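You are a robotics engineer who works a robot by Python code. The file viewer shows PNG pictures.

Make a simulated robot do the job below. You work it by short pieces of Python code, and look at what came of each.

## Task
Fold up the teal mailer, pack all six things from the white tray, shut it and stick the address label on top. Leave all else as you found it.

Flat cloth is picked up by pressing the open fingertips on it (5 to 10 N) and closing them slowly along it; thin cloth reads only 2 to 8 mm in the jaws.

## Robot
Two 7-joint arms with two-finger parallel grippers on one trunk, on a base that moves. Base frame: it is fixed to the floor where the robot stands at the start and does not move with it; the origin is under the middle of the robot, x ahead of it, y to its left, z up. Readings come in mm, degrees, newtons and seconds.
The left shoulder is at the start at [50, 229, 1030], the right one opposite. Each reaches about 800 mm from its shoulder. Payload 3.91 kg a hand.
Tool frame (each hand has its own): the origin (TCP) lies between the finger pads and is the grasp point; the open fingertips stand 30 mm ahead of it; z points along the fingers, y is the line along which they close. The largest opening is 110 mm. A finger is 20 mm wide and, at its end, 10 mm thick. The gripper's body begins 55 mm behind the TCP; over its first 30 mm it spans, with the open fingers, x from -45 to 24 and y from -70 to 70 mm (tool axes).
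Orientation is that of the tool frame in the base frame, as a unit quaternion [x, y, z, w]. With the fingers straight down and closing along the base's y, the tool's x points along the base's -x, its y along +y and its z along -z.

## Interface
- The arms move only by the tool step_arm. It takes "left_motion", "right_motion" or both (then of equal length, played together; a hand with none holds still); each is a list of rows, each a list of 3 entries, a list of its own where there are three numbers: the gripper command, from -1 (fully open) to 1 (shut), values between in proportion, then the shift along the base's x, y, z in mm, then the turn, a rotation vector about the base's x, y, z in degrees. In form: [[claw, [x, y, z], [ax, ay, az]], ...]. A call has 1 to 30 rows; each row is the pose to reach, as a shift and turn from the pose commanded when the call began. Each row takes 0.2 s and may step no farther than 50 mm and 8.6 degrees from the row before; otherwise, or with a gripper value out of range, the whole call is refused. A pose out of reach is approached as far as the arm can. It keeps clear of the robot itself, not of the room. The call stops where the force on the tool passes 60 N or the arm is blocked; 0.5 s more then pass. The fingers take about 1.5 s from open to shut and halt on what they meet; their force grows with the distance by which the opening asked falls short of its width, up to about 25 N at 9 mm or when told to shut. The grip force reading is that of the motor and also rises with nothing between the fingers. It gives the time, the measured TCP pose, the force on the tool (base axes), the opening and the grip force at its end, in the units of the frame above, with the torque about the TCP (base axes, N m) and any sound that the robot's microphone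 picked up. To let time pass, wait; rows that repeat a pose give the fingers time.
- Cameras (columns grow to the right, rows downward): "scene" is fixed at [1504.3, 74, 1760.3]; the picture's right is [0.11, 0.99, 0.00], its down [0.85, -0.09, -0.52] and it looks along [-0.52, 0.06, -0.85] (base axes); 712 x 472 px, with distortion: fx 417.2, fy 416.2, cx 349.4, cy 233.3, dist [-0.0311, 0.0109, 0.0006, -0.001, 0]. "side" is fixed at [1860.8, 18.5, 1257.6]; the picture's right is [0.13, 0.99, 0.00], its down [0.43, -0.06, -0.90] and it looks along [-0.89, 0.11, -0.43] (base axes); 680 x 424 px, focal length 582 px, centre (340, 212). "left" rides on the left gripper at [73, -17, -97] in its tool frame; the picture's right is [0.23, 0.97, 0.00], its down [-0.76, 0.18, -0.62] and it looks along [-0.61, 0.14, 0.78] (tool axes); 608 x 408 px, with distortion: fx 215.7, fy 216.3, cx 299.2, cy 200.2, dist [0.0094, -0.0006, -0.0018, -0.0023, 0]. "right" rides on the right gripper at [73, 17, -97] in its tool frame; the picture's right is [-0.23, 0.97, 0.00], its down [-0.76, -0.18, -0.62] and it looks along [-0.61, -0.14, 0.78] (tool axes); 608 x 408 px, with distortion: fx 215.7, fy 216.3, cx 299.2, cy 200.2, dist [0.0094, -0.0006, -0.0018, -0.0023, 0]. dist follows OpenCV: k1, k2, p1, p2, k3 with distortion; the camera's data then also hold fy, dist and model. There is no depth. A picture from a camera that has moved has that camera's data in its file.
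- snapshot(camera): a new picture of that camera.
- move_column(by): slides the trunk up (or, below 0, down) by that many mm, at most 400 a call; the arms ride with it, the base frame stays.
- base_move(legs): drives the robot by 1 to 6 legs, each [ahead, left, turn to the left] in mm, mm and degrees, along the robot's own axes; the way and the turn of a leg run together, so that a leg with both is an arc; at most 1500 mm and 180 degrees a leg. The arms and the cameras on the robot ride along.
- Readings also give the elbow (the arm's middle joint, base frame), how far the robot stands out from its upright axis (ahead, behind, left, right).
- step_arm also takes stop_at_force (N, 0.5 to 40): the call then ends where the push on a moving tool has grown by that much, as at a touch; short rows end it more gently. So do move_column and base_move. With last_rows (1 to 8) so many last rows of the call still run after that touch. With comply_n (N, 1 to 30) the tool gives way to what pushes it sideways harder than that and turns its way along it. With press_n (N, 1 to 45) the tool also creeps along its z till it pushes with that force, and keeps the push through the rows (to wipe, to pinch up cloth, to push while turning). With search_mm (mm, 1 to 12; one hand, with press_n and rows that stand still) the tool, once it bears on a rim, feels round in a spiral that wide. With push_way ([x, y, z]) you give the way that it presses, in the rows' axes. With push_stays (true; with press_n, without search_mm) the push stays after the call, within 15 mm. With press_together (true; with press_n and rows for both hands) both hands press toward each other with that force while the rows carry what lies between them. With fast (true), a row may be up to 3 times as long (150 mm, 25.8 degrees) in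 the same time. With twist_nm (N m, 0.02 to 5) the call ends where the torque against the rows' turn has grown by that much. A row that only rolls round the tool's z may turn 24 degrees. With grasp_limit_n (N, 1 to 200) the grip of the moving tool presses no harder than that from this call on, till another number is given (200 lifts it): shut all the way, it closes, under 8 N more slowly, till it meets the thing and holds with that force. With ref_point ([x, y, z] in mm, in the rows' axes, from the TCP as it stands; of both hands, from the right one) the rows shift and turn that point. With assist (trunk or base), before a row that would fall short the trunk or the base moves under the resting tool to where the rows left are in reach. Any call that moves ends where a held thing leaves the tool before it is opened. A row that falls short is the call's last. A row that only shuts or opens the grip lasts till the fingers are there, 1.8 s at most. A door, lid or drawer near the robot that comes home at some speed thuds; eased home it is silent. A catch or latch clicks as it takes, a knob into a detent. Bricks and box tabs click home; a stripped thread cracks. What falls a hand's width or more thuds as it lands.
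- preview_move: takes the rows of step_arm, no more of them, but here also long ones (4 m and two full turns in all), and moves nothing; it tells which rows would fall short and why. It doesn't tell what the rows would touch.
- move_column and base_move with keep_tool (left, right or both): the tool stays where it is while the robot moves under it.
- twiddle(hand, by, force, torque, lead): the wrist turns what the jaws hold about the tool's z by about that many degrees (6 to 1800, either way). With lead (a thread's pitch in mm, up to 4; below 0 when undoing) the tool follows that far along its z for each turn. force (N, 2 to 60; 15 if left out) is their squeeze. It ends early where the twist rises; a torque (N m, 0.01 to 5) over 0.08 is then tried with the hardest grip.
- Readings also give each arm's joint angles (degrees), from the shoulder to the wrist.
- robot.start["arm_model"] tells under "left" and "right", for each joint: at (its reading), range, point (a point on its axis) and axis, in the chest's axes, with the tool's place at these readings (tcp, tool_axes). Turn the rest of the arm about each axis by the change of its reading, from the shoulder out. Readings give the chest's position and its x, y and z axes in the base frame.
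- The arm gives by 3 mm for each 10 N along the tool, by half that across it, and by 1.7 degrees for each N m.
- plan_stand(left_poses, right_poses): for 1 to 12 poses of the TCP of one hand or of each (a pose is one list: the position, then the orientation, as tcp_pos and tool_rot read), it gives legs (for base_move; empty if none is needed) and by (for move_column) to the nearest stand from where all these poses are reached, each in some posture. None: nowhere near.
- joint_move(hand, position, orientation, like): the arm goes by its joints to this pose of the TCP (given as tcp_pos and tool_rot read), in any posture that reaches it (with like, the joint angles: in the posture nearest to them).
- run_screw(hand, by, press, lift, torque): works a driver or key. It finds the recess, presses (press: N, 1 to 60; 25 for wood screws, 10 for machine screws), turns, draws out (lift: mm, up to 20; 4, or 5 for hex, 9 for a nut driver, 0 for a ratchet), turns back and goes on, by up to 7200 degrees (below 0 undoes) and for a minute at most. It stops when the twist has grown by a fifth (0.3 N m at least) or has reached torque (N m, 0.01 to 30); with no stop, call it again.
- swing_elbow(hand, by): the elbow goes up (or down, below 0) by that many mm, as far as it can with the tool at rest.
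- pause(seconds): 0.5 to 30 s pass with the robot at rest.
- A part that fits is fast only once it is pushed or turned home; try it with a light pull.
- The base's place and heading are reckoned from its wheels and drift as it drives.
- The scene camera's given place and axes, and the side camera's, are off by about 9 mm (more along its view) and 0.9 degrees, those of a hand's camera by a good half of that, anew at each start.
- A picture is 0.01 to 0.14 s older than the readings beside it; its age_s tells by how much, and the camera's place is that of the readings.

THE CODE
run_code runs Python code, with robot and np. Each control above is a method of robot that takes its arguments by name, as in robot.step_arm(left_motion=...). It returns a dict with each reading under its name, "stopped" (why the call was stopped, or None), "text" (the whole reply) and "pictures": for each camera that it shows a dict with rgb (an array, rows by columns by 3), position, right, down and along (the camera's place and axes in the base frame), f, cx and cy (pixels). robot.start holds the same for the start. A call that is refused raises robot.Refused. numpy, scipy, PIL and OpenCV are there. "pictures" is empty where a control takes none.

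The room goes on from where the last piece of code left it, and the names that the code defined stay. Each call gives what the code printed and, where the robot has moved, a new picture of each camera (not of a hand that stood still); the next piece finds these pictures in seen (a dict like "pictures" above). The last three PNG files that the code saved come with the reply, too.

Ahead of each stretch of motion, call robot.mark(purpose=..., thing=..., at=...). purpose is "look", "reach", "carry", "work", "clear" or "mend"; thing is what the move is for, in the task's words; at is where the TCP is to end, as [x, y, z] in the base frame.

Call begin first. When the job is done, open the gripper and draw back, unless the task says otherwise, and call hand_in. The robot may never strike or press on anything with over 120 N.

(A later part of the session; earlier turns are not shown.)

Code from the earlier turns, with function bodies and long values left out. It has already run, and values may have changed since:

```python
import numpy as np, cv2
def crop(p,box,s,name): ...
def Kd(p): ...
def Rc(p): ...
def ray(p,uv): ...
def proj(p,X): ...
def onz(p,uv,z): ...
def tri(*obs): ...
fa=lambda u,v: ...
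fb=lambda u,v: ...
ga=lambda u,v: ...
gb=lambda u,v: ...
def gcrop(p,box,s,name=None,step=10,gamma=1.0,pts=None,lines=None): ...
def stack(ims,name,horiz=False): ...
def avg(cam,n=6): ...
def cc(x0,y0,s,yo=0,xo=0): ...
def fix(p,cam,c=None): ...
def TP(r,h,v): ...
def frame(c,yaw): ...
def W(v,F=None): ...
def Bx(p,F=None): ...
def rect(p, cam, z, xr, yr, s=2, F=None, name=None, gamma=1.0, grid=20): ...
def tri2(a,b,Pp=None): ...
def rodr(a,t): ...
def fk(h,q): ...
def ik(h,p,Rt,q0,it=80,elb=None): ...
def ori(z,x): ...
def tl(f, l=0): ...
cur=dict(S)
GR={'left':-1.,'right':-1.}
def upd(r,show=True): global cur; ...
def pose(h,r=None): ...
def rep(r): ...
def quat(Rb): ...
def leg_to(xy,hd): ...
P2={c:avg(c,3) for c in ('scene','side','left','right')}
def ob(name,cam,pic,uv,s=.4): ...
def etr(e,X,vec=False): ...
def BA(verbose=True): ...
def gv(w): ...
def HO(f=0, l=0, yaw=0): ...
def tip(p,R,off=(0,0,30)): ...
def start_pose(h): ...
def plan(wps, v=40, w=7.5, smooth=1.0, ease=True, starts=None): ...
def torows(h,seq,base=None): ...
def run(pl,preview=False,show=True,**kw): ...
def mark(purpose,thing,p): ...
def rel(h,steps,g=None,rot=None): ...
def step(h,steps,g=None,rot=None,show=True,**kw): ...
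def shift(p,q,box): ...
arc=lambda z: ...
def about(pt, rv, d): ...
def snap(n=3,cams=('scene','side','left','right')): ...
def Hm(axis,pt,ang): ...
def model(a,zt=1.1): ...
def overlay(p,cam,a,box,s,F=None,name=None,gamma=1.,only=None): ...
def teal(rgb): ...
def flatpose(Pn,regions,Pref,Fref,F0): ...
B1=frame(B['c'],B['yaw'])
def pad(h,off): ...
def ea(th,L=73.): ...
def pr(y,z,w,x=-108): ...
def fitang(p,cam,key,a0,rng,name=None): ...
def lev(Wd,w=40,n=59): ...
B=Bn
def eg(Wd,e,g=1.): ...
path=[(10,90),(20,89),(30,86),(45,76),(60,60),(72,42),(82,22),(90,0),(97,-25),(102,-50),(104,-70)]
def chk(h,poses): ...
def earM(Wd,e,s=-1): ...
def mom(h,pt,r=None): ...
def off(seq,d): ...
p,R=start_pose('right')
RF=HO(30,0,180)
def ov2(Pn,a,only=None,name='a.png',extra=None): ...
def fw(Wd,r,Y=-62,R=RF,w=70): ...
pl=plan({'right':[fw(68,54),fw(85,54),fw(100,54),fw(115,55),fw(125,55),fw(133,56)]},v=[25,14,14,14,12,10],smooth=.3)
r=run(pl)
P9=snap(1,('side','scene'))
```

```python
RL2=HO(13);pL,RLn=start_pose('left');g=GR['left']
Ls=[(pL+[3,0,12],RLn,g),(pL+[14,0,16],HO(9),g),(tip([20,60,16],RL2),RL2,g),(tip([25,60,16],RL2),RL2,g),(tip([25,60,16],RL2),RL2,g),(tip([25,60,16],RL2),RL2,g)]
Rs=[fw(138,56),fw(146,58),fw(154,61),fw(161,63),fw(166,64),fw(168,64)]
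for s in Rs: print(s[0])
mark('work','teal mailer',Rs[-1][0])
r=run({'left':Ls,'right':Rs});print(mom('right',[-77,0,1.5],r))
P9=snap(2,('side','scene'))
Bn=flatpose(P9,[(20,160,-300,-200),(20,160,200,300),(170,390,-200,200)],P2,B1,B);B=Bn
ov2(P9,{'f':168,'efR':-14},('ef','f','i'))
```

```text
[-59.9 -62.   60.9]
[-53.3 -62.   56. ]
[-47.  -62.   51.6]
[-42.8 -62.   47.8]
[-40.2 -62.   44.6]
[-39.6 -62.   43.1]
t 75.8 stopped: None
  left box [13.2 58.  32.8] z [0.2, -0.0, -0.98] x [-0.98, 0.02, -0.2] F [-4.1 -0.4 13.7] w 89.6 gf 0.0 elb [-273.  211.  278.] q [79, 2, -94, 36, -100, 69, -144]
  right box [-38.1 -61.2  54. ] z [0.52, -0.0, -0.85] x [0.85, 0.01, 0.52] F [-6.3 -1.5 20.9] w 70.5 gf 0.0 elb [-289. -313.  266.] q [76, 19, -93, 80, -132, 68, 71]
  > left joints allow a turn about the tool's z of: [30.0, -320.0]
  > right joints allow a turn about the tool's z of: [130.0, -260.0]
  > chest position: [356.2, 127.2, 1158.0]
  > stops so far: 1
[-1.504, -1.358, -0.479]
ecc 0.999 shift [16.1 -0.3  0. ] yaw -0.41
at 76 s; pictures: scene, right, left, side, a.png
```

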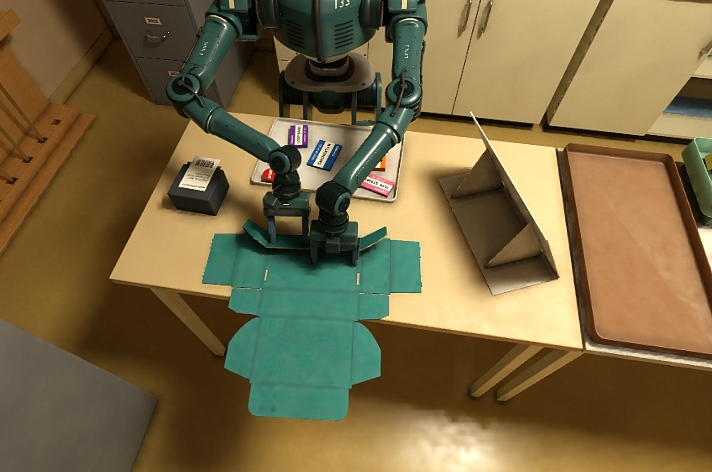

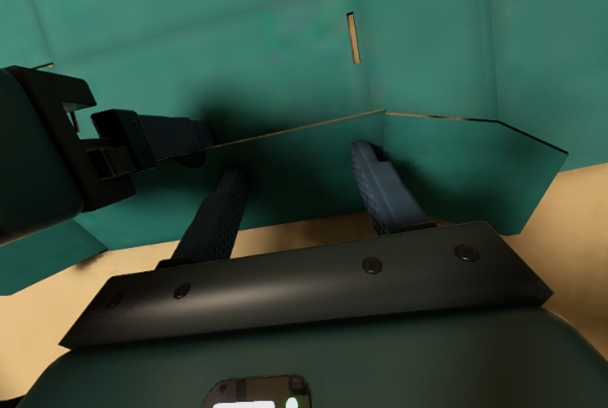

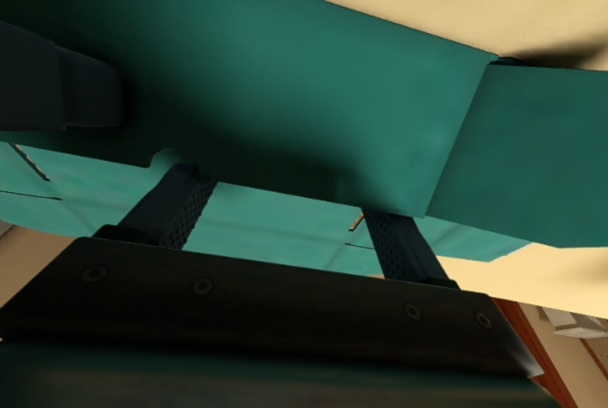

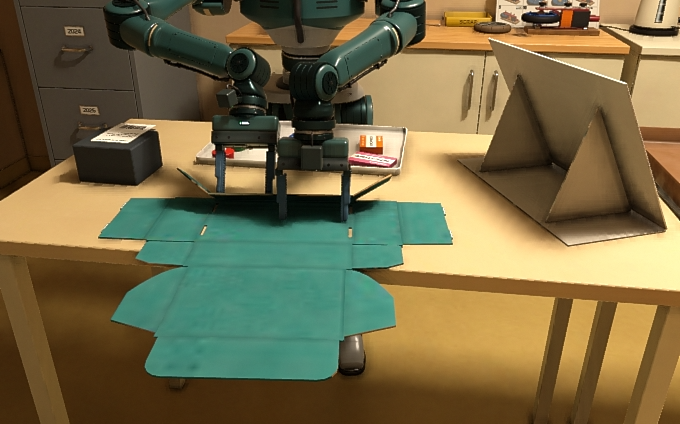

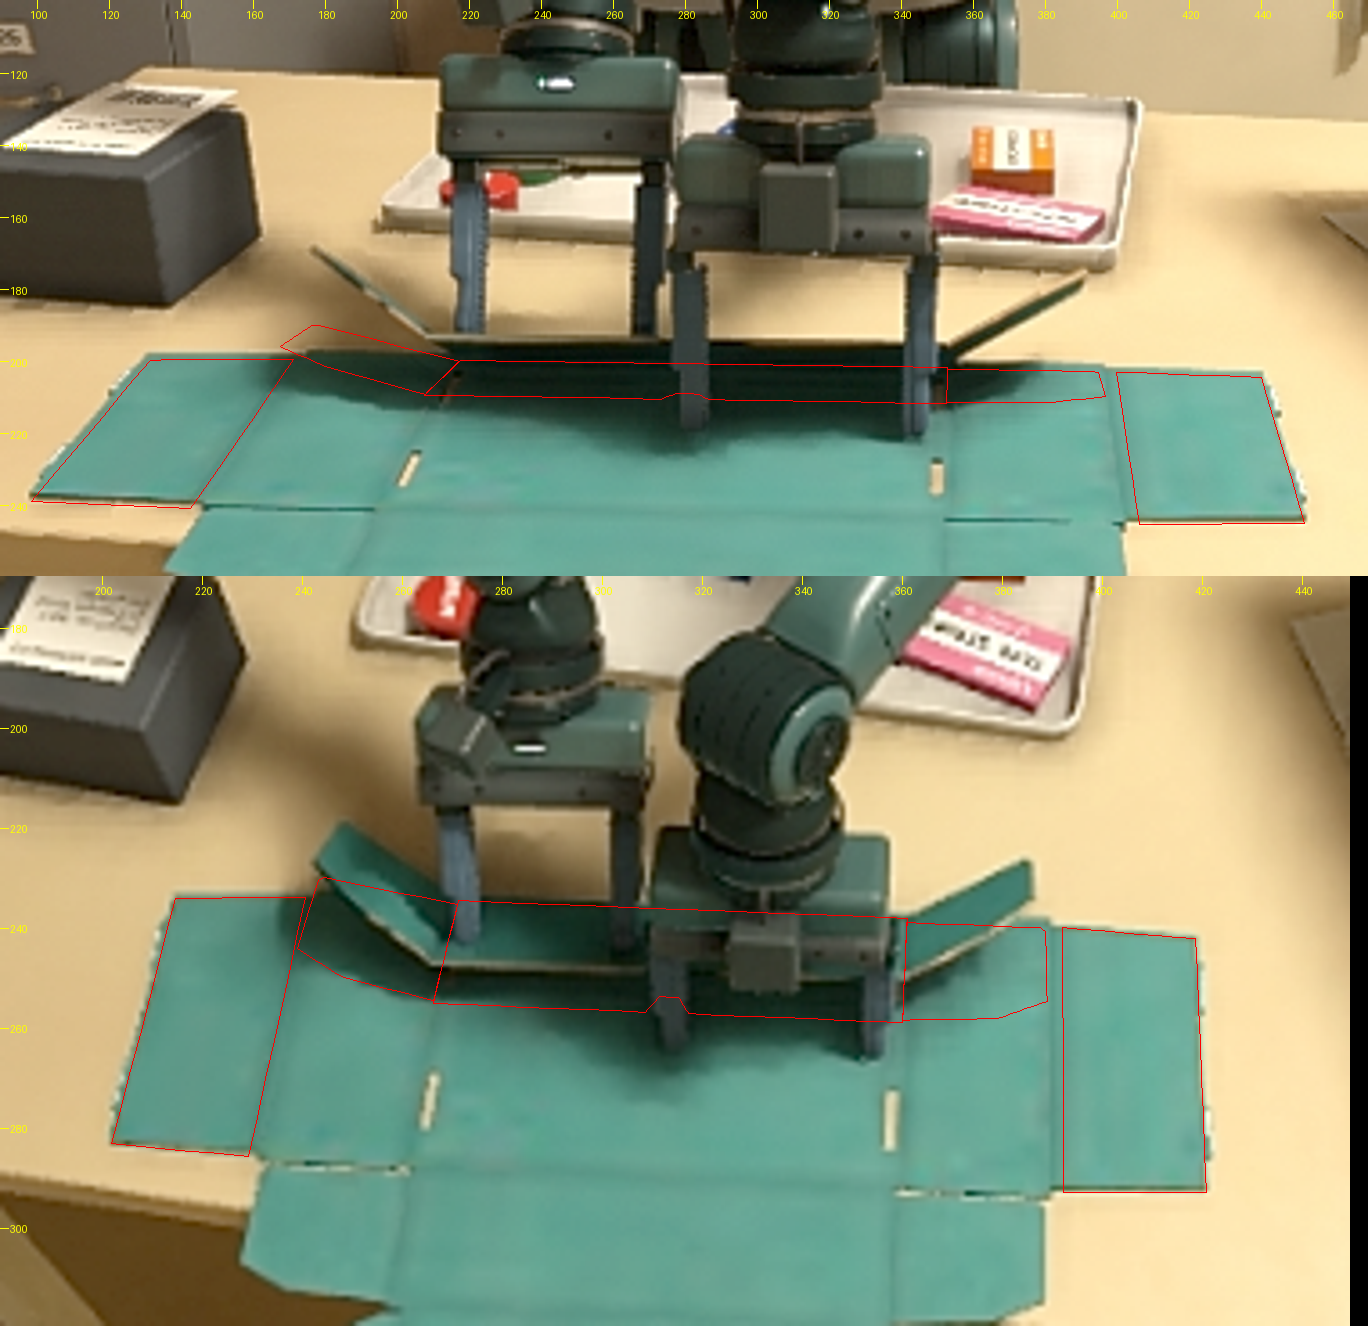

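```python
def run(pl,preview=False,show=True,base=None,**kw):
    N=len(next(iter(pl.values())));r=None;base=dict(base or {})
    for h in pl: base.setdefault(h,None)
    if preview:
        assert N<=30,N
        r=robot.preview_move(**{h+'_motion':torows(h,s,base[h]) for h,s in pl.items()});print(N,r['text']);return r
    if 'push_way' in kw: kw['push_way']=(B['R']@np.array(kw['push_way'],float)).tolist()
    k=int(np.ceil(N/30));m=int(np.ceil(N/k))
    for i in range(0,N,m):
        r=robot.step_arm(**{h+'_motion':torows(h,s[i:i+m],base[h]) for h,s in pl.items()},**kw)
        for h,s in pl.items(): GR[h]=s[i:i+m][-1][2];base[h]=s[i:i+m][-1][:2]
        upd(r,show and (i+m>=N or bool(r['stopped'])))
        if r['stopped']: break
    return r
pL,RLn=start_pose('left');g=GR['left']
ks=[.05,.2,.4,.6,.8,.95,1,1,1];Ws=[152,146,138,128,116,104,92,80,72]
Ls=[(pL+[-48*k,0,-2*min(1,3*k)],RLn,g) for k in ks]
Rs=[(fw(a,54)[0]+[-45*k,0,0],RF,GR['right']) for a,k in zip(Ws,ks)]
mark('work','teal mailer',Rs[-1][0])
r=run({'left':Ls,'right':Rs},base={'right':(np.array([-53.7,-62,42.6]),RF)})
P9=snap(2,('side','scene'))
Bg=frame(W([-45,0,0]),B['yaw'])
Bn=flatpose(P9,[(0,160,-300,-200),(0,160,200,300),(170,390,-200,200)],P2,B1,Bg);B=Bn;print(Bx(B['c'],B1))
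ov2(P9,{'f':90,'efR':-14},('ef','f','i'))
```

```text
t 79.2 stopped: None
  left box [-44.   58.7  33.9] z [0.22, 0.0, -0.97] x [-0.97, 0.0, -0.22] F [ 7.  -0.2 19.7] w 89.6 gf 0.1 elb [-294.  267.  284.] q [81, 12, -97, 60, -104, 69, -128]
  right box [-163.2  -63.2   71.5] z [0.5, 0.01, -0.86] x [0.86, 0.01, 0.5] F [0.  0.6 0.8] w 70.8 gf 0.1 elb [-314. -356.  274.] q [77, 26, -95, 108, -134, 81, 87]
  > left joints allow a turn about the tool's z of: [40.0, -310.0]
  > right joints allow a turn about the tool's z of: [120.0, -290.0]
  > chest position: [359.9, 125.4, 1156.4]
  > stops so far: 1
ecc 0.999 shift [17.5  0.1  0. ] yaw 1.62
[-4.6 -0.3  0. ]
at 79 s; pictures: scene, right, left, side, a.png
```

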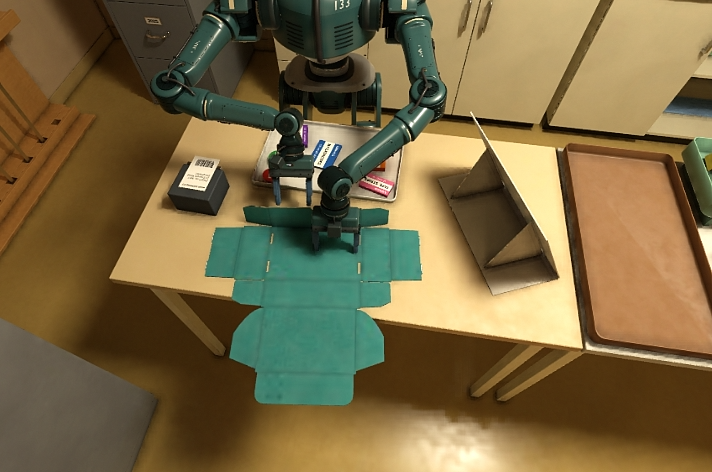

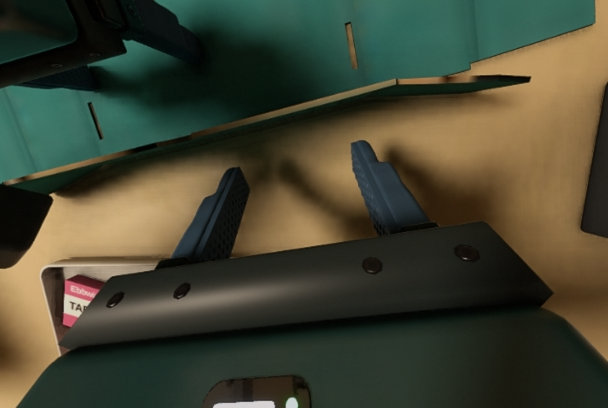

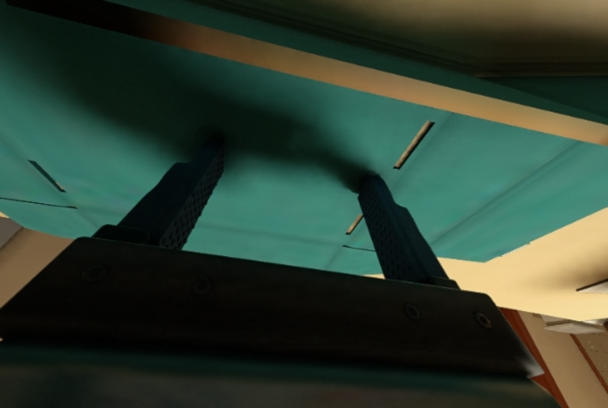

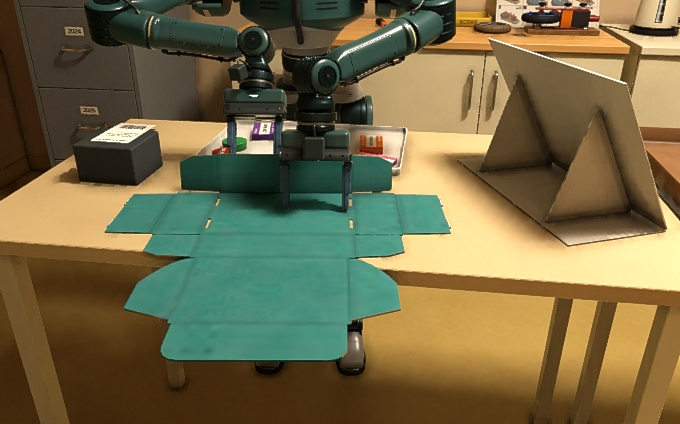

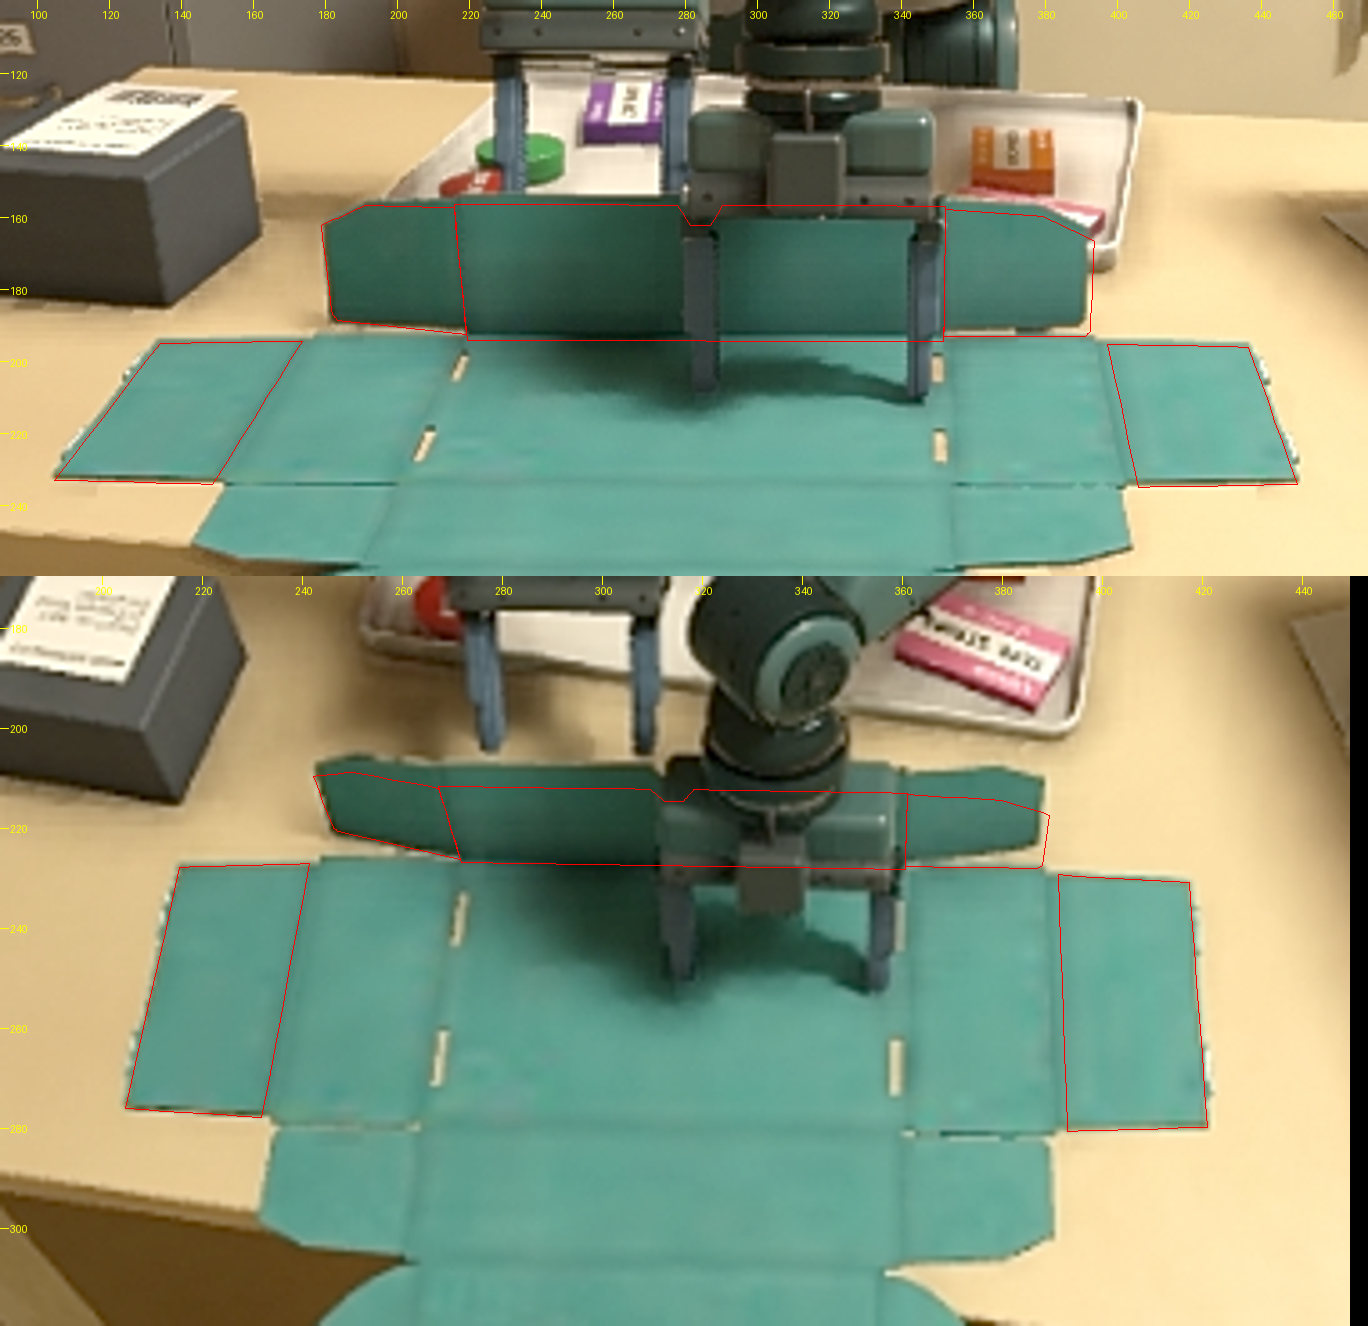

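```python
pL,RLn=start_pose('left');g=GR['left']
def Rz(a): return rodr([0,0,1],np.radians(a))
def dirx(d,x=(0,0,1)): return ori(d,x)
K0R=dirx([.665,.242,-.707])
pl=plan({'left':[(pL+[-8,0,1],Rz(-1)@RLn,g),(pL+[-20,0,3],Rz(-3.2)@RLn,g),(pL+[-20,0,3],Rz(-3.2)@RLn,g)],
         'right':[([-165,-105,150],HO(35,5,180),gv(40)),([-40,-190,175],K0R,gv(3)),([70,-195,165],K0R,gv(3))]},v=42)
run(pl,preview=True)
mark('reach','teal mailer',pl['right'][-1][0])
r=run(pl)
P9=snap(2,('side','scene','right'))
Bg=frame(W([-20,0,0]),B['yaw']-3)
Bn=flatpose(P9,[(0,160,200,300),(170,390,-200,200)],P2,B1,Bg);B=Bn;print(Bx(B['c'],B1),B['yaw']-B1['yaw'])
stack([rect(P9['scene'],'scene',0,(40,260),(-320,-60),3),rect(P9['right'],'right',0,(40,260),(-320,-60),3)],'a.png',True)
```

```text
11 every row is in reach
t 82.1 stopped: None
  left box [-36.5  60.3  34.5] z [0.22, -0.02, -0.98] x [-0.97, 0.08, -0.22] F [ 5.4  0.7 13.4] w 89.6 gf 0.0 elb [-262.  291.  287.] q [81, 15, -98, 68, -105, 69, -126]
  right box [  70.7 -193.3  164.7] z [0.67, 0.24, -0.71] x [0.66, 0.24, 0.71] F [0.4 0.3 0.7] w 2.1 gf 0.1 elb [-310. -393.  313.] q [84, 36, -88, 72, -110, 44, 22]
  > left joints allow a turn about the tool's z of: [40.0, -320.0]
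  > right joints allow a turn about the tool's z of: [160.0, -190.0]
  > chest position: [359.3, 126.2, 1160.7]
  > stops so far: 1
ecc 1.0 shift [-0.6 -0.8  0. ] yaw 1.93
[-25.2  -2.3   0. ] 2.035030821533079
at 82 s; pictures: scene, right, left, side, a.png
```

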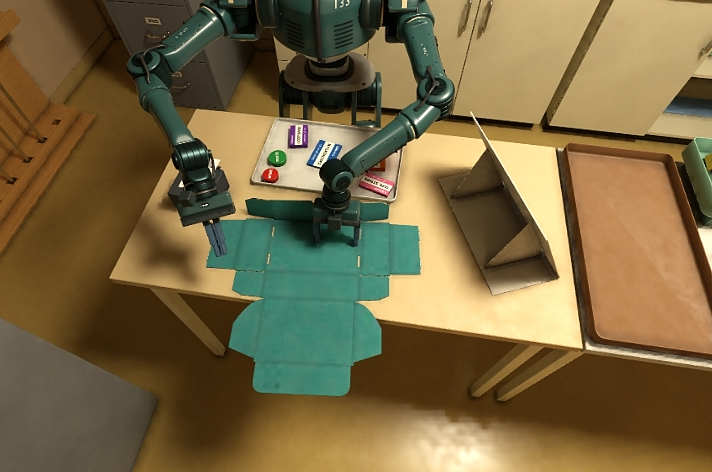

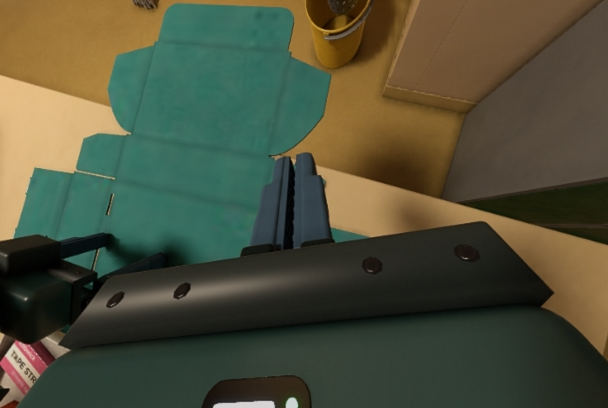

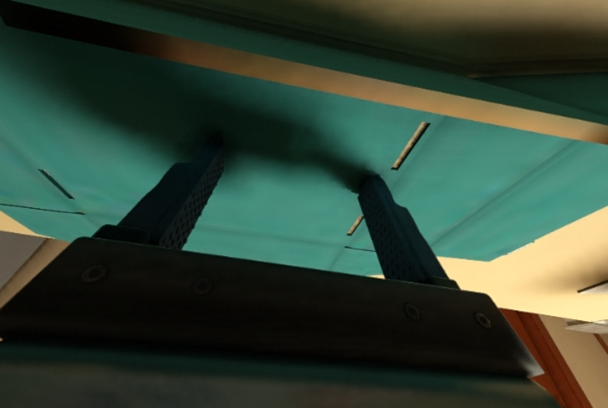

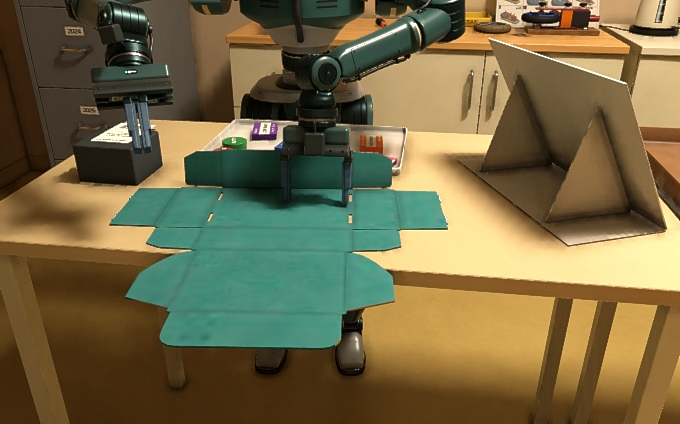

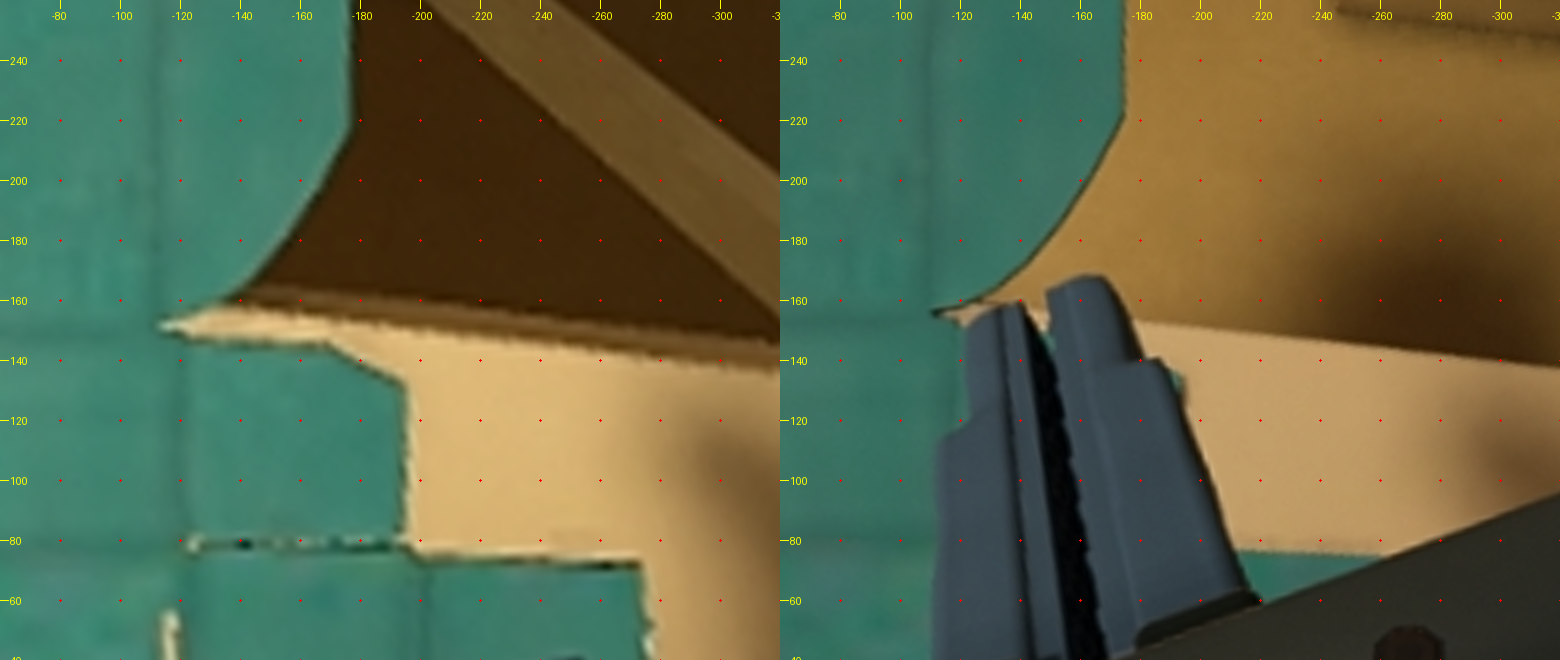

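```python
from matplotlib.path import Path as MPath
def boxpts(x,y,z,s=4):
    ax=[np.linspace(a,b,max(2,int(abs(b-a)/s)+1)) for a,b in(x,y,z)]
    G=np.stack(np.meshgrid(*ax,indexing='ij'),-1);m=np.zeros(G.shape[:3],bool);m[[0,-1]]=1;m[:,[0,-1]]=1;m[:,:,[0,-1]]=1
    return G[m]
def hand(h,w):
    c=-17 if h=='left' else 17;o={}
    for s,n in((1,'p'),(-1,'m')):
        o['f'+n]=np.r_[boxpts((-10,10),(s*w/2,s*(w/2+10)),(6,30),2),boxpts((-10,10),(s*w/2,s*(w/2+15)),(-45,6),2.5)]
        o['car'+n]=boxpts((-14,14),(s*(w/2-2),s*(w/2+15)),(-62,-45))
    o['rail']=np.r_[boxpts((-20,24),(-60,60),(-85,-55)),boxpts((-26,30),(-58,58),(-112,-85))]
    o['block']=boxpts((-45,-20),(-18,18),(-100,-55))
    t=np.linspace(0,2*np.pi,40);o['wrist']=np.array([[42*np.cos(a),42*np.sin(a),z] for a in t for z in np.arange(-225,-112,6)])
    o['cam']=np.r_[boxpts((60,94),(c-17,c+17),(-122,-88)),boxpts((40,80),(c-6,c+6),(-150,-122),6)]
    return o
def polydist(Pp,poly):
    c=poly.mean(0);_,_,Vt=np.linalg.svd(poly-c);q=(Pp-c)@Vt.T;pp=((poly-c)@Vt.T)[:,:2]
    d2=np.full(len(q),1e9)
    for i in range(len(pp)):
        a,b=pp[i],pp[(i+1)%len(pp)];t=np.clip(((q[:,:2]-a)@(b-a))/((b-a)@(b-a)),0,1);d2=np.minimum(d2,np.linalg.norm(q[:,:2]-a-t[:,None]*(b-a),axis=1))
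    d2[MPath(pp).contains_points(q[:,:2])]=0
    return np.hypot(d2,np.maximum(np.abs(q[:,2])-1.05,0))
def boxd(Pp,lo,hi):
    d=np.maximum(np.array(lo)-Pp,Pp-np.array(hi));return np.linalg.norm(np.maximum(d,0),axis=1)+np.minimum(d.max(1),0)
TF=frame(W([0,148,0],B1)*0+W([148,0,0],B1),B1['yaw']-4.6)   # far table edge
def room(Pw):
    o={'table':boxd(Bx(Pw,TF),[-640,-500,-25],[0,660,0])}
    o['lblock']=boxd(Bx(Pw,frame(W([-100,-283,0],B1),B1['yaw']-7.5)),[-150,-122,0],[0,0,76])
    o['tray']=boxd(Bx(Pw,TF),[-612,-225,0],[-350,190,26])
    o['stand']=polydist(Bx(Pw,B1),np.array([[-286,367,246],[71,489,247],[28,618,5],[-329,496,5]]))
    return o
def clear(h,p,R,w,a,thr=12,F=None,skip=()):
    out=[];M=model(a)
    for n,pts in hand(h,w).items():
        Pb=pts@R.T+p
        for k,poly in M.items():
            if k.startswith('sl') or k in skip: continue
            d=polydist(Pb,poly).min()
            if d<thr: out.append((n,k,round(float(d),1)))
        for k,d in room(W(Pb,F)).items():
            if d.min()<thr: out.append((n,k,round(float(d.min()),1)))
    return out
def chk(h,poses,dz=0,F=None,q=None):
    q=np.array(cur[h+'_joint angles'] if q is None else q);ch=np.array(cur['chest position'])+[0,0,dz];Rch=np.array(cur['chest axes']).T;F=F or B
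    for p,R,*_ in poses:
        q,e,pts=ik(h,Rch.T@(W(p,F)-ch),Rch.T@F['R']@R,q)
        el,wr=ch+Rch@pts[3],ch+Rch@pts[5];L=np.r_[np.linspace(ch+Rch@pts[1],el,15),np.linspace(el,wr,15)];rm=room(L)
        print(np.round(p),'q',q.round(),'err',round(e,1),'reach',round(np.linalg.norm(pts[5]-pts[1])),'elbO',Bx(el,B1).round(),{k:round(v.min()) for k,v in rm.items() if v.min()<95})
    return q
print(Bx(W([155,-175,0]),TF))
A0={'f':78,'efR':-14,'efL':-12}
for c in ([176,-172],[178,-174],[180,-176]):
    t=np.array([c[0],c[1],0])+K0R[:,2]*24
    print(c,t,clear('right',tip(t,K0R),K0R,0,A0,thr=10))
chk('right',[(tip(t,K0R),K0R)],dz=-80)
```

```text
Traceback (most recent call last):
  File "code45", line 2, in <module>
    from matplotlib.path import Path as MPath
ModuleNotFoundError: No module named 'matplotlib'
at 82 s; pictures: none, as the robot has not moved
```

```python
def boxpts(x,y,z,s=4):
    ax=[np.linspace(a,b,max(2,int(abs(b-a)/s)+1)) for a,b in(x,y,z)]
    G=np.stack(np.meshgrid(*ax,indexing='ij'),-1);m=np.zeros(G.shape[:3],bool);m[[0,-1]]=1;m[:,[0,-1]]=1;m[:,:,[0,-1]]=1
    return G[m]
def hand(h,w):
    c=-17 if h=='left' else 17;o={}
    for s,n in((1,'p'),(-1,'m')):
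        o['f'+n]=np.r_[boxpts((-10,10),(s*w/2,s*(w/2+10)),(6,30),2),boxpts((-10,10),(s*w/2,s*(w/2+15)),(-45,6),2.5)]
        o['car'+n]=boxpts((-14,14),(s*(w/2-2),s*(w/2+15)),(-62,-45))
    o['rail']=np.r_[boxpts((-20,24),(-60,60),(-85,-55)),boxpts((-26,30),(-58,58),(-112,-85))]
    o['block']=boxpts((-45,-20),(-18,18),(-100,-55))
    t=np.linspace(0,2*np.pi,40);o['wrist']=np.array([[42*np.cos(a),42*np.sin(a),z] for a in t for z in np.arange(-225,-112,6)])
    o['cam']=np.r_[boxpts((60,94),(c-17,c+17),(-122,-88)),boxpts((40,80),(c-6,c+6),(-150,-122),6)]
    return o
def polydist(Pp,poly):
    c=poly.mean(0);_,_,Vt=np.linalg.svd(poly-c);q=(Pp-c)@Vt.T;pp=((poly-c)@Vt.T)[:,:2]
    d2=np.full(len(q),1e9);ins=np.zeros(len(q),bool)
    for i in range(len(pp)):
        a,b=pp[i],pp[(i+1)%len(pp)];t=np.clip(((q[:,:2]-a)@(b-a))/((b-a)@(b-a)),0,1);d2=np.minimum(d2,np.linalg.norm(q[:,:2]-a-t[:,None]*(b-a),axis=1))
        ins^=((a[1]>q[:,1])!=(b[1]>q[:,1]))&(q[:,0]<(b[0]-a[0])*(q[:,1]-a[1])/(b[1]-a[1]+1e-12)+a[0])
    d2[ins]=0
    return np.hypot(d2,np.maximum(np.abs(q[:,2])-1.05,0))
def boxd(Pp,lo,hi):
    d=np.maximum(np.array(lo)-Pp,Pp-np.array(hi));return np.linalg.norm(np.maximum(d,0),axis=1)+np.minimum(d.max(1),0)
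TF=frame(W([148,0,0],B1),B1['yaw']-4.6)   # far table edge
def room(Pw):
    o={'table':boxd(Bx(Pw,TF),[-640,-500,-25],[0,660,0])}
    o['lblock']=boxd(Bx(Pw,frame(W([-100,-283,0],B1),B1['yaw']-7.5)),[-150,-122,0],[0,0,76])
    o['tray']=boxd(Bx(Pw,TF),[-612,-240,0],[-348,180,26])
    o['stand']=polydist(Bx(Pw,B1),np.array([[-286,367,246],[71,489,247],[28,618,5],[-329,496,5]],float))
    return o
def clear(h,p,R,w,a,thr=12,F=None,skip=()):
    out=[];M=model(a)
    for n,pts in hand(h,w).items():
        Pb=pts@R.T+p
        for k,poly in M.items():
            if k.startswith('sl') or k in skip: continue
            d=polydist(Pb,poly).min()
            if d<thr: out.append((n,k,round(float(d),1)))
        for k,d in room(W(Pb,F)).items():
            if d.min()<thr: out.append((n,k,round(float(d.min()),1)))
    return out
def chk(h,poses,dz=0,F=None,q=None):
    q=np.array(cur[h+'_joint angles'] if q is None else q);ch=np.array(cur['chest position'])+[0,0,dz];Rch=np.array(cur['chest axes']).T;F=F or B
    for p,R,*_ in poses:
        q,e,pts=ik(h,Rch.T@(W(p,F)-ch),Rch.T@F['R']@R,q)
        el,wr=ch+Rch@pts[3],ch+Rch@pts[5];L=np.r_[np.linspace(ch+Rch@pts[1],el,15),np.linspace(el,wr,15)];rm=room(L)
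        print(np.round(p),'q',q.round(),'err',round(e,1),'reach',round(np.linalg.norm(pts[5]-pts[1])),'elbO',Bx(el,B1).round(),{k:round(v.min()) for k,v in rm.items() if v.min()<95})
    return q
print(Bx(W([155,-175,0]),TF))
A0={'f':78,'efR':-14,'efL':-12}
for c in ([176,-172],[178,-174],[180,-176]):
    t=np.array([c[0],c[1],0])+K0R[:,2]*24
    print(c,t,clear('right',tip(t,K0R),K0R,0,A0,thr=10))
q0=chk('right',[(tip(t,K0R),K0R)],dz=-80)
```

```text
[   1.7 -172.1    0. ]
[176, -172] [ 192.  -166.2  -17. ] [('fp', 'dR', 7.0), ('fp', 'table', 7.2), ('fm', 'ebR', 6.5), ('fm', 'dR', 2.1), ('fm', 'table', 2.3), ('block', 'ebR', 9.1)]
[178, -174] [ 194.  -168.2  -17. ] [('fp', 'dR', 7.6), ('fp', 'table', 8.8), ('fm', 'ebR', 8.0), ('fm', 'dR', 2.7), ('fm', 'table', 3.9), ('block', 'ebR', 9.1)]
[180, -176] [ 196.  -170.2  -17. ] [('fp', 'dR', 8.1), ('fm', 'ebR', 9.7), ('fm', 'dR', 3.2), ('fm', 'table', 5.5), ('block', 'ebR', 9.1)]
[ 176. -177.    4.] q [ 77.   6. -78.  15. -89.  36. -20.] err 0.1 reach 610 elbO [-261. -257.  195.] {}
at 82 s; pictures: none, as the robot has not moved
```

```python
Hd=hand('right',0);fp=np.r_[Hd['fp'],Hd['fm']];fp=fp[fp[:,2]>-25];body=np.r_[Hd['block'],Hd['rail']]
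dR=model({})['dR'];dR=dR+[2,0.5,0]
sh=Bx(np.array(cur['chest position'])+np.array(cur['chest axes']).T@[50,-229,0]);print(sh)
def dvec(az,el): return np.array([np.cos(np.radians(el))*np.cos(np.radians(az)),np.cos(np.radians(el))*np.sin(np.radians(az)),-np.sin(np.radians(el))])
def inside(Pp):
    q=Pp.copy();q[:,2]=1.1;d=polydist(q,dR);ii=d==0
    if not ii.any(): return 0
    e=np.full(ii.sum(),1e9)
    for i in range(5):
        a,b=dR[i,:2],dR[i+1,:2];t=np.clip(((q[ii,:2]-a)@(b-a))/((b-a)@(b-a)),0,1);e=np.minimum(e,np.linalg.norm(q[ii,:2]-a-t[:,None]*(b-a),axis=1))
    return e.max()
res=[]
for az in(0,15,30,45):
 for el in(40,45,50):
  for roll in(-30,-15,0,15,30):
    R=dirx(dvec(az,el))@Rz(roll);zb_=(body@R.T)[:,2].min()-R[2,2]*30
    tz=max(6.5-zb_,-28)
    for Y in range(-180,-140,4):
        Xs=np.arange(170,225,1.5)
        for X in Xs:
            Pp=fp@R.T+tip([X,Y,tz],R)
            if boxd(Bx(W(Pp),TF),[-640,-500,-25],[0,660,0]).min()>=4: break
        if polydist(Pp,dR).min()<.3: continue
        while polydist(Pp+[1.5,0,0],dR).min()>.3 and X<225: X+=1.5;Pp=Pp+[1.5,0,0]
        wr=np.array([X,Y,tz])-220*R[:,2];res.append((round(inside(Pp),1),round(np.hypot(*(wr-sh)[:2])),round(wr[2]),az,el,roll,X,Y,round(tz)))
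for lim in(585,592,600): print(lim,*sorted([r for r in res if r[1]<=lim],reverse=True)[:4],sep='\n')
```

```text
[-548.2 -232.1  340.7]
585
(np.float64(4.8), 584, 130, 0, 40, -30, np.float64(201.5), -172, -11)
(np.float64(4.7), 583, 130, 15, 40, -15, np.float64(197.0), -168, -11)
(np.float64(4.5), 583, 128, 15, 40, 0, np.float64(197.0), -168, -14)
(np.float64(3.3), 577, 128, 0, 40, 0, np.float64(194.0), -168, -14)
592
(np.float64(6.4), 587, 130, 15, 40, -30, np.float64(201.5), -168, -11)
(np.float64(5.3), 591, 130, 0, 40, -30, np.float64(209.0), -176, -11)
(np.float64(5.2), 590, 130, 15, 40, -15, np.float64(204.5), -172, -11)
(np.float64(5.0), 590, 128, 15, 40, 0, np.float64(204.5), -172, -14)
600
(np.float64(7.5), 596, 136, 15, 45, 15, np.float64(197.0), -164, -20)
(np.float64(6.9), 595, 130, 15, 40, -30, np.float64(209.0), -172, -11)
(np.float64(6.7), 597, 136, 15, 45, 30, np.float64(198.5), -164, -20)
(np.float64(6.5), 600, 136, 0, 45, -30, np.float64(204.5), -172, -20)
at 82 s; pictures: none, as the robot has not moved
```

```python
K0R=dirx(dvec(15,42))@Rz(-15)
T0=np.array([202,-178,-15.]);print(clear('right',tip(T0,K0R),K0R,0,A0,thr=10))
mark('reach','teal mailer',tip(T0,K0R))
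r=upd(robot.move_column(by=-105,keep_tool='left'))
r=step('left',[[0,0,0]]*2,press_n=32,push_stays=True,push_way=[0,0,-1],show=False)
pl=plan({'right':[(tip(T0-K0R[:,2]*50+[2,0,3],K0R),K0R,gv(0)),(tip(T0,K0R),K0R,gv(0))]},v=[25,14],smooth=.5)
r=run(pl,preview=True)
```

```text
[('fp', 'dR', 8.8), ('fm', 'dR', 5.9), ('fm', 'table', 7.0), ('block', 'ebR', 5.4), ('block', 'table', 6.1)]
t 84.4 stopped: None
  left box [-18.7  60.9  34.8] z [0.22, -0.01, -0.98] x [-0.97, 0.06, -0.22] F [ 1.8  1.9 13.3] w 89.6 gf 0.1 elb [-243.  300.  234.] q [90, 18, -93, 74, -99, 80, -126]
  right box [  94.4 -190.1   60.2] z [0.66, 0.25, -0.71] x [0.66, 0.25, 0.71] F [-0.2 -0.3 -0.4] w 2.1 gf 0.0 elb [-287. -398.  214.] q [85, 36, -89, 72, -109, 44, 22]
  > chest position: [360.6, 125.8, 1053.2]
  > stops so far: 1
8 every row is in reach
at 85 s; pictures: scene, right, side
```

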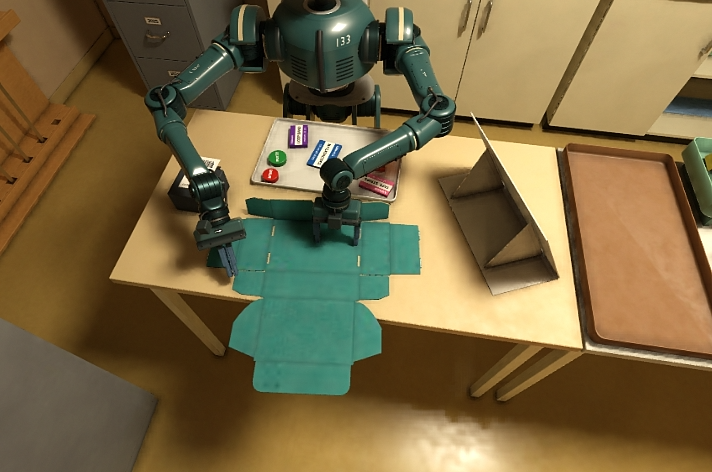

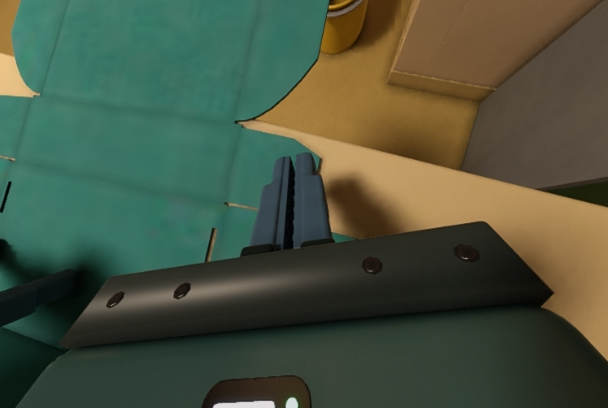

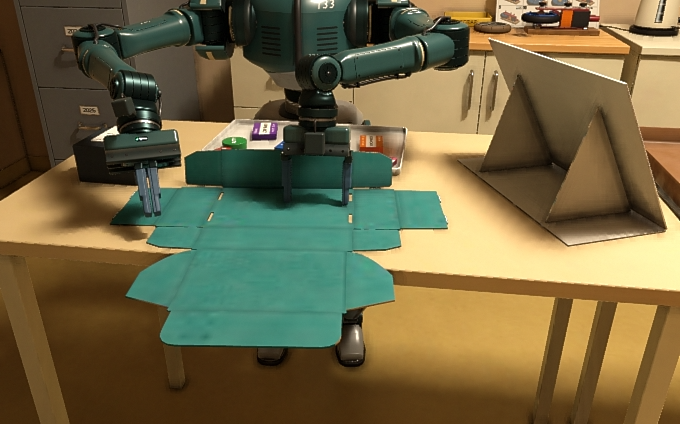

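```python
pl=plan({'right':[(tip(T0-K0R[:,2]*42+[1,0,1],K0R),K0R,gv(0))]},v=25)
r=run(pl)
P9=snap(2,('right',))
stack([rect(P9['right'],'right',0,(120,260),(-240,-90),5),rect(P9['right'],'right',2.1,(120,260),(-240,-90),5)],'a.png',True)
print(pad('right',(0,0,30)))
```

```text
t 87.2 stopped: None
  left box [-18.9  60.9  34.6] z [0.23, -0.01, -0.97] x [-0.97, 0.06, -0.23] F [ 0.2  4.5 32.4] w 89.6 gf 0.2 elb [-245.  299.  230.] q [90, 18, -93, 74, -99, 79, -126]
  right box [ 151.5 -192.7   33.9] z [0.72, 0.19, -0.67] x [0.56, 0.42, 0.72] F [-1.1 -0.2 -0.1] w 0.1 gf 19.5 elb [-259. -343.  196.] q [82, 24, -90, 51, -108, 36, 4]
  > left_still pressing with: 32
  > right joints allow a turn about the tool's z of: [180.0, -180.0]
  > chest position: [358.4, 126.8, 1054.4]
  > stops so far: 1
[ 173.  -186.9   13.9]
at 87 s; pictures: scene, right, side, a.png
```

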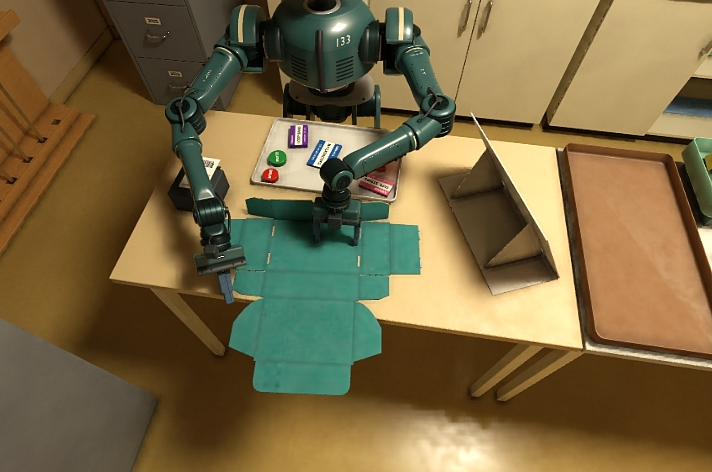

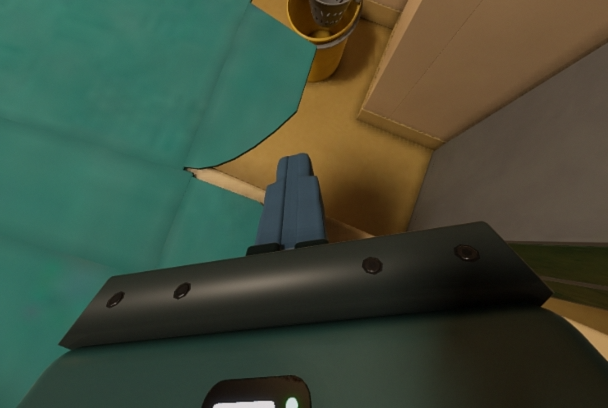

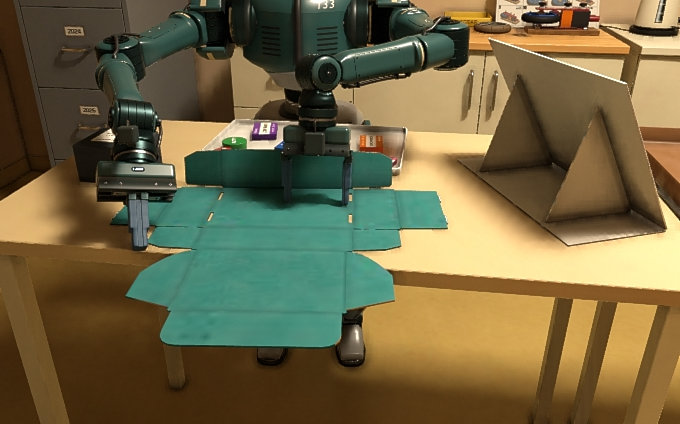

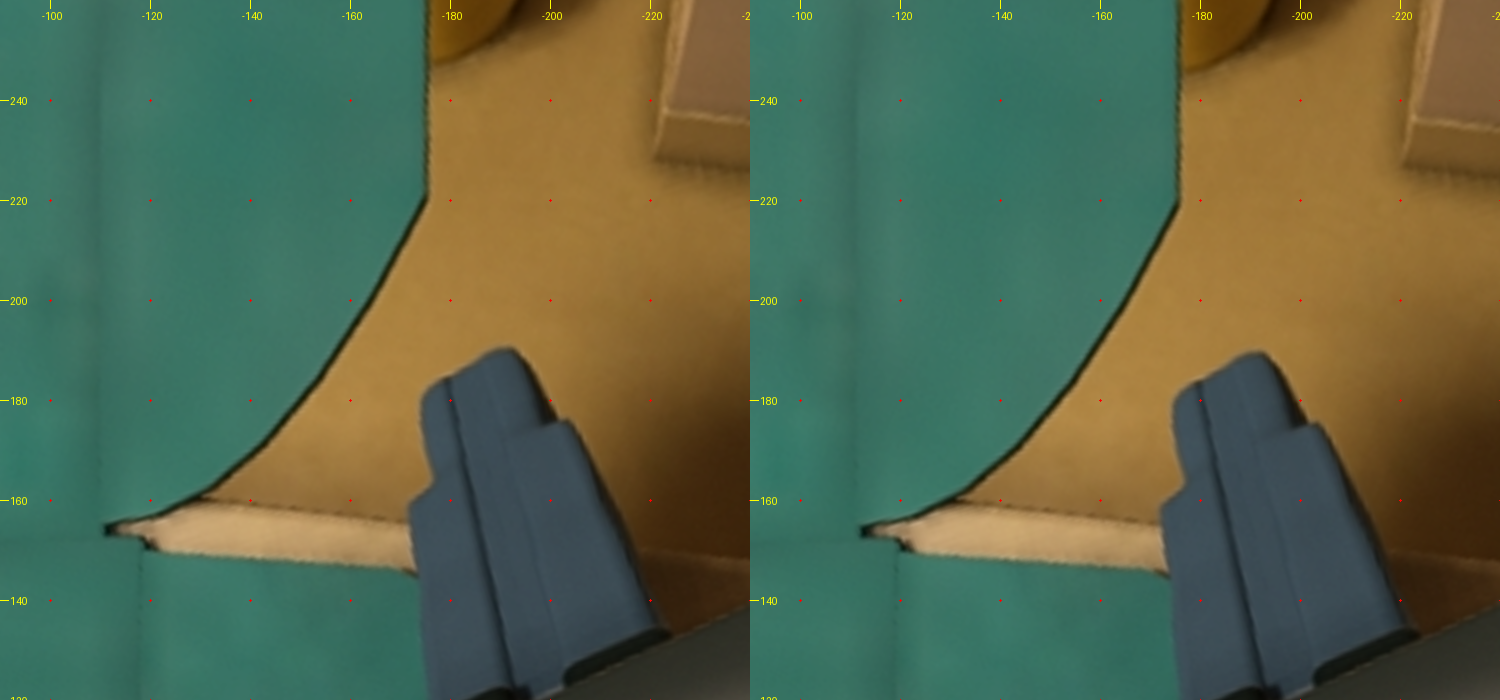

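```python
pl=plan({'right':[(tip(T0,K0R),K0R,1.)]},v=7,ease=False)
r=run(pl,stop_at_force=5);print(pad('right',(0,0,30)))
if not r['stopped']:
    r=step('right',[[0,y,0] for y in (3,5,7,8.5,10,11.5,13,14.5)],stop_at_force=1.5);print(pad('right',(0,0,30)))
```

```text
t 89.5 stopped: None
  left box [-19.   60.9  34.6] z [0.23, -0.01, -0.97] x [-0.97, 0.06, -0.23] F [ 0.6  3.3 31.5] w 89.6 gf 0.0 elb [-245.  299.  230.] q [90, 18, -93, 74, -99, 79, -126]
  right box [ 180.3 -184.1    4.2] z [0.72, 0.19, -0.67] x [0.56, 0.42, 0.72] F [0.9 0.  0.7] w 0.1 gf 19.9 elb [-244. -280.  181.] q [79, 12, -85, 28, -98, 34, -15]
  > left_still pressing with: 32
  > right joints allow a turn about the tool's z of: [190.0, -160.0]
  > chest position: [358.3, 126.7, 1054.4]
  > stops so far: 1
[ 201.9 -178.3  -15.9]
t 91.7 stopped: stopped in row 8 (right hand): the force on the tool changed by as much as was asked; the commanded pose now lies on the row's line, as far along as the tool got
  left box [-19.   60.8  34.6] z [0.23, -0.01, -0.97] x [-0.97, 0.06, -0.23] F [ 0.4  3.  31.9] w 89.6 gf 0.1 elb [-245.  299.  230.] q [90, 18, -93, 74, -99, 79, -126]
  right box [ 181.6 -172.5    6.8] z [0.72, 0.19, -0.67] x [0.56, 0.42, 0.72] F [-0.8  0.3 -1.4] w 0.1 gf 19.9 elb [-242. -271.  178.] q [79, 11, -85, 26, -98, 34, -14]
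  > left_still pressing with: 32
  > right joints allow a turn about the tool's z of: [190.0, -160.0]
  > chest position: [358.3, 126.8, 1054.4]
  > stops so far: 1
  > stopped in row 8 (right hand): the force on the tool changed by as much as was asked; the commanded pose now lies on the row's line, as far along as the tool got
[ 203.1 -166.7  -13.3]
at 92 s; pictures: scene, right, side
```

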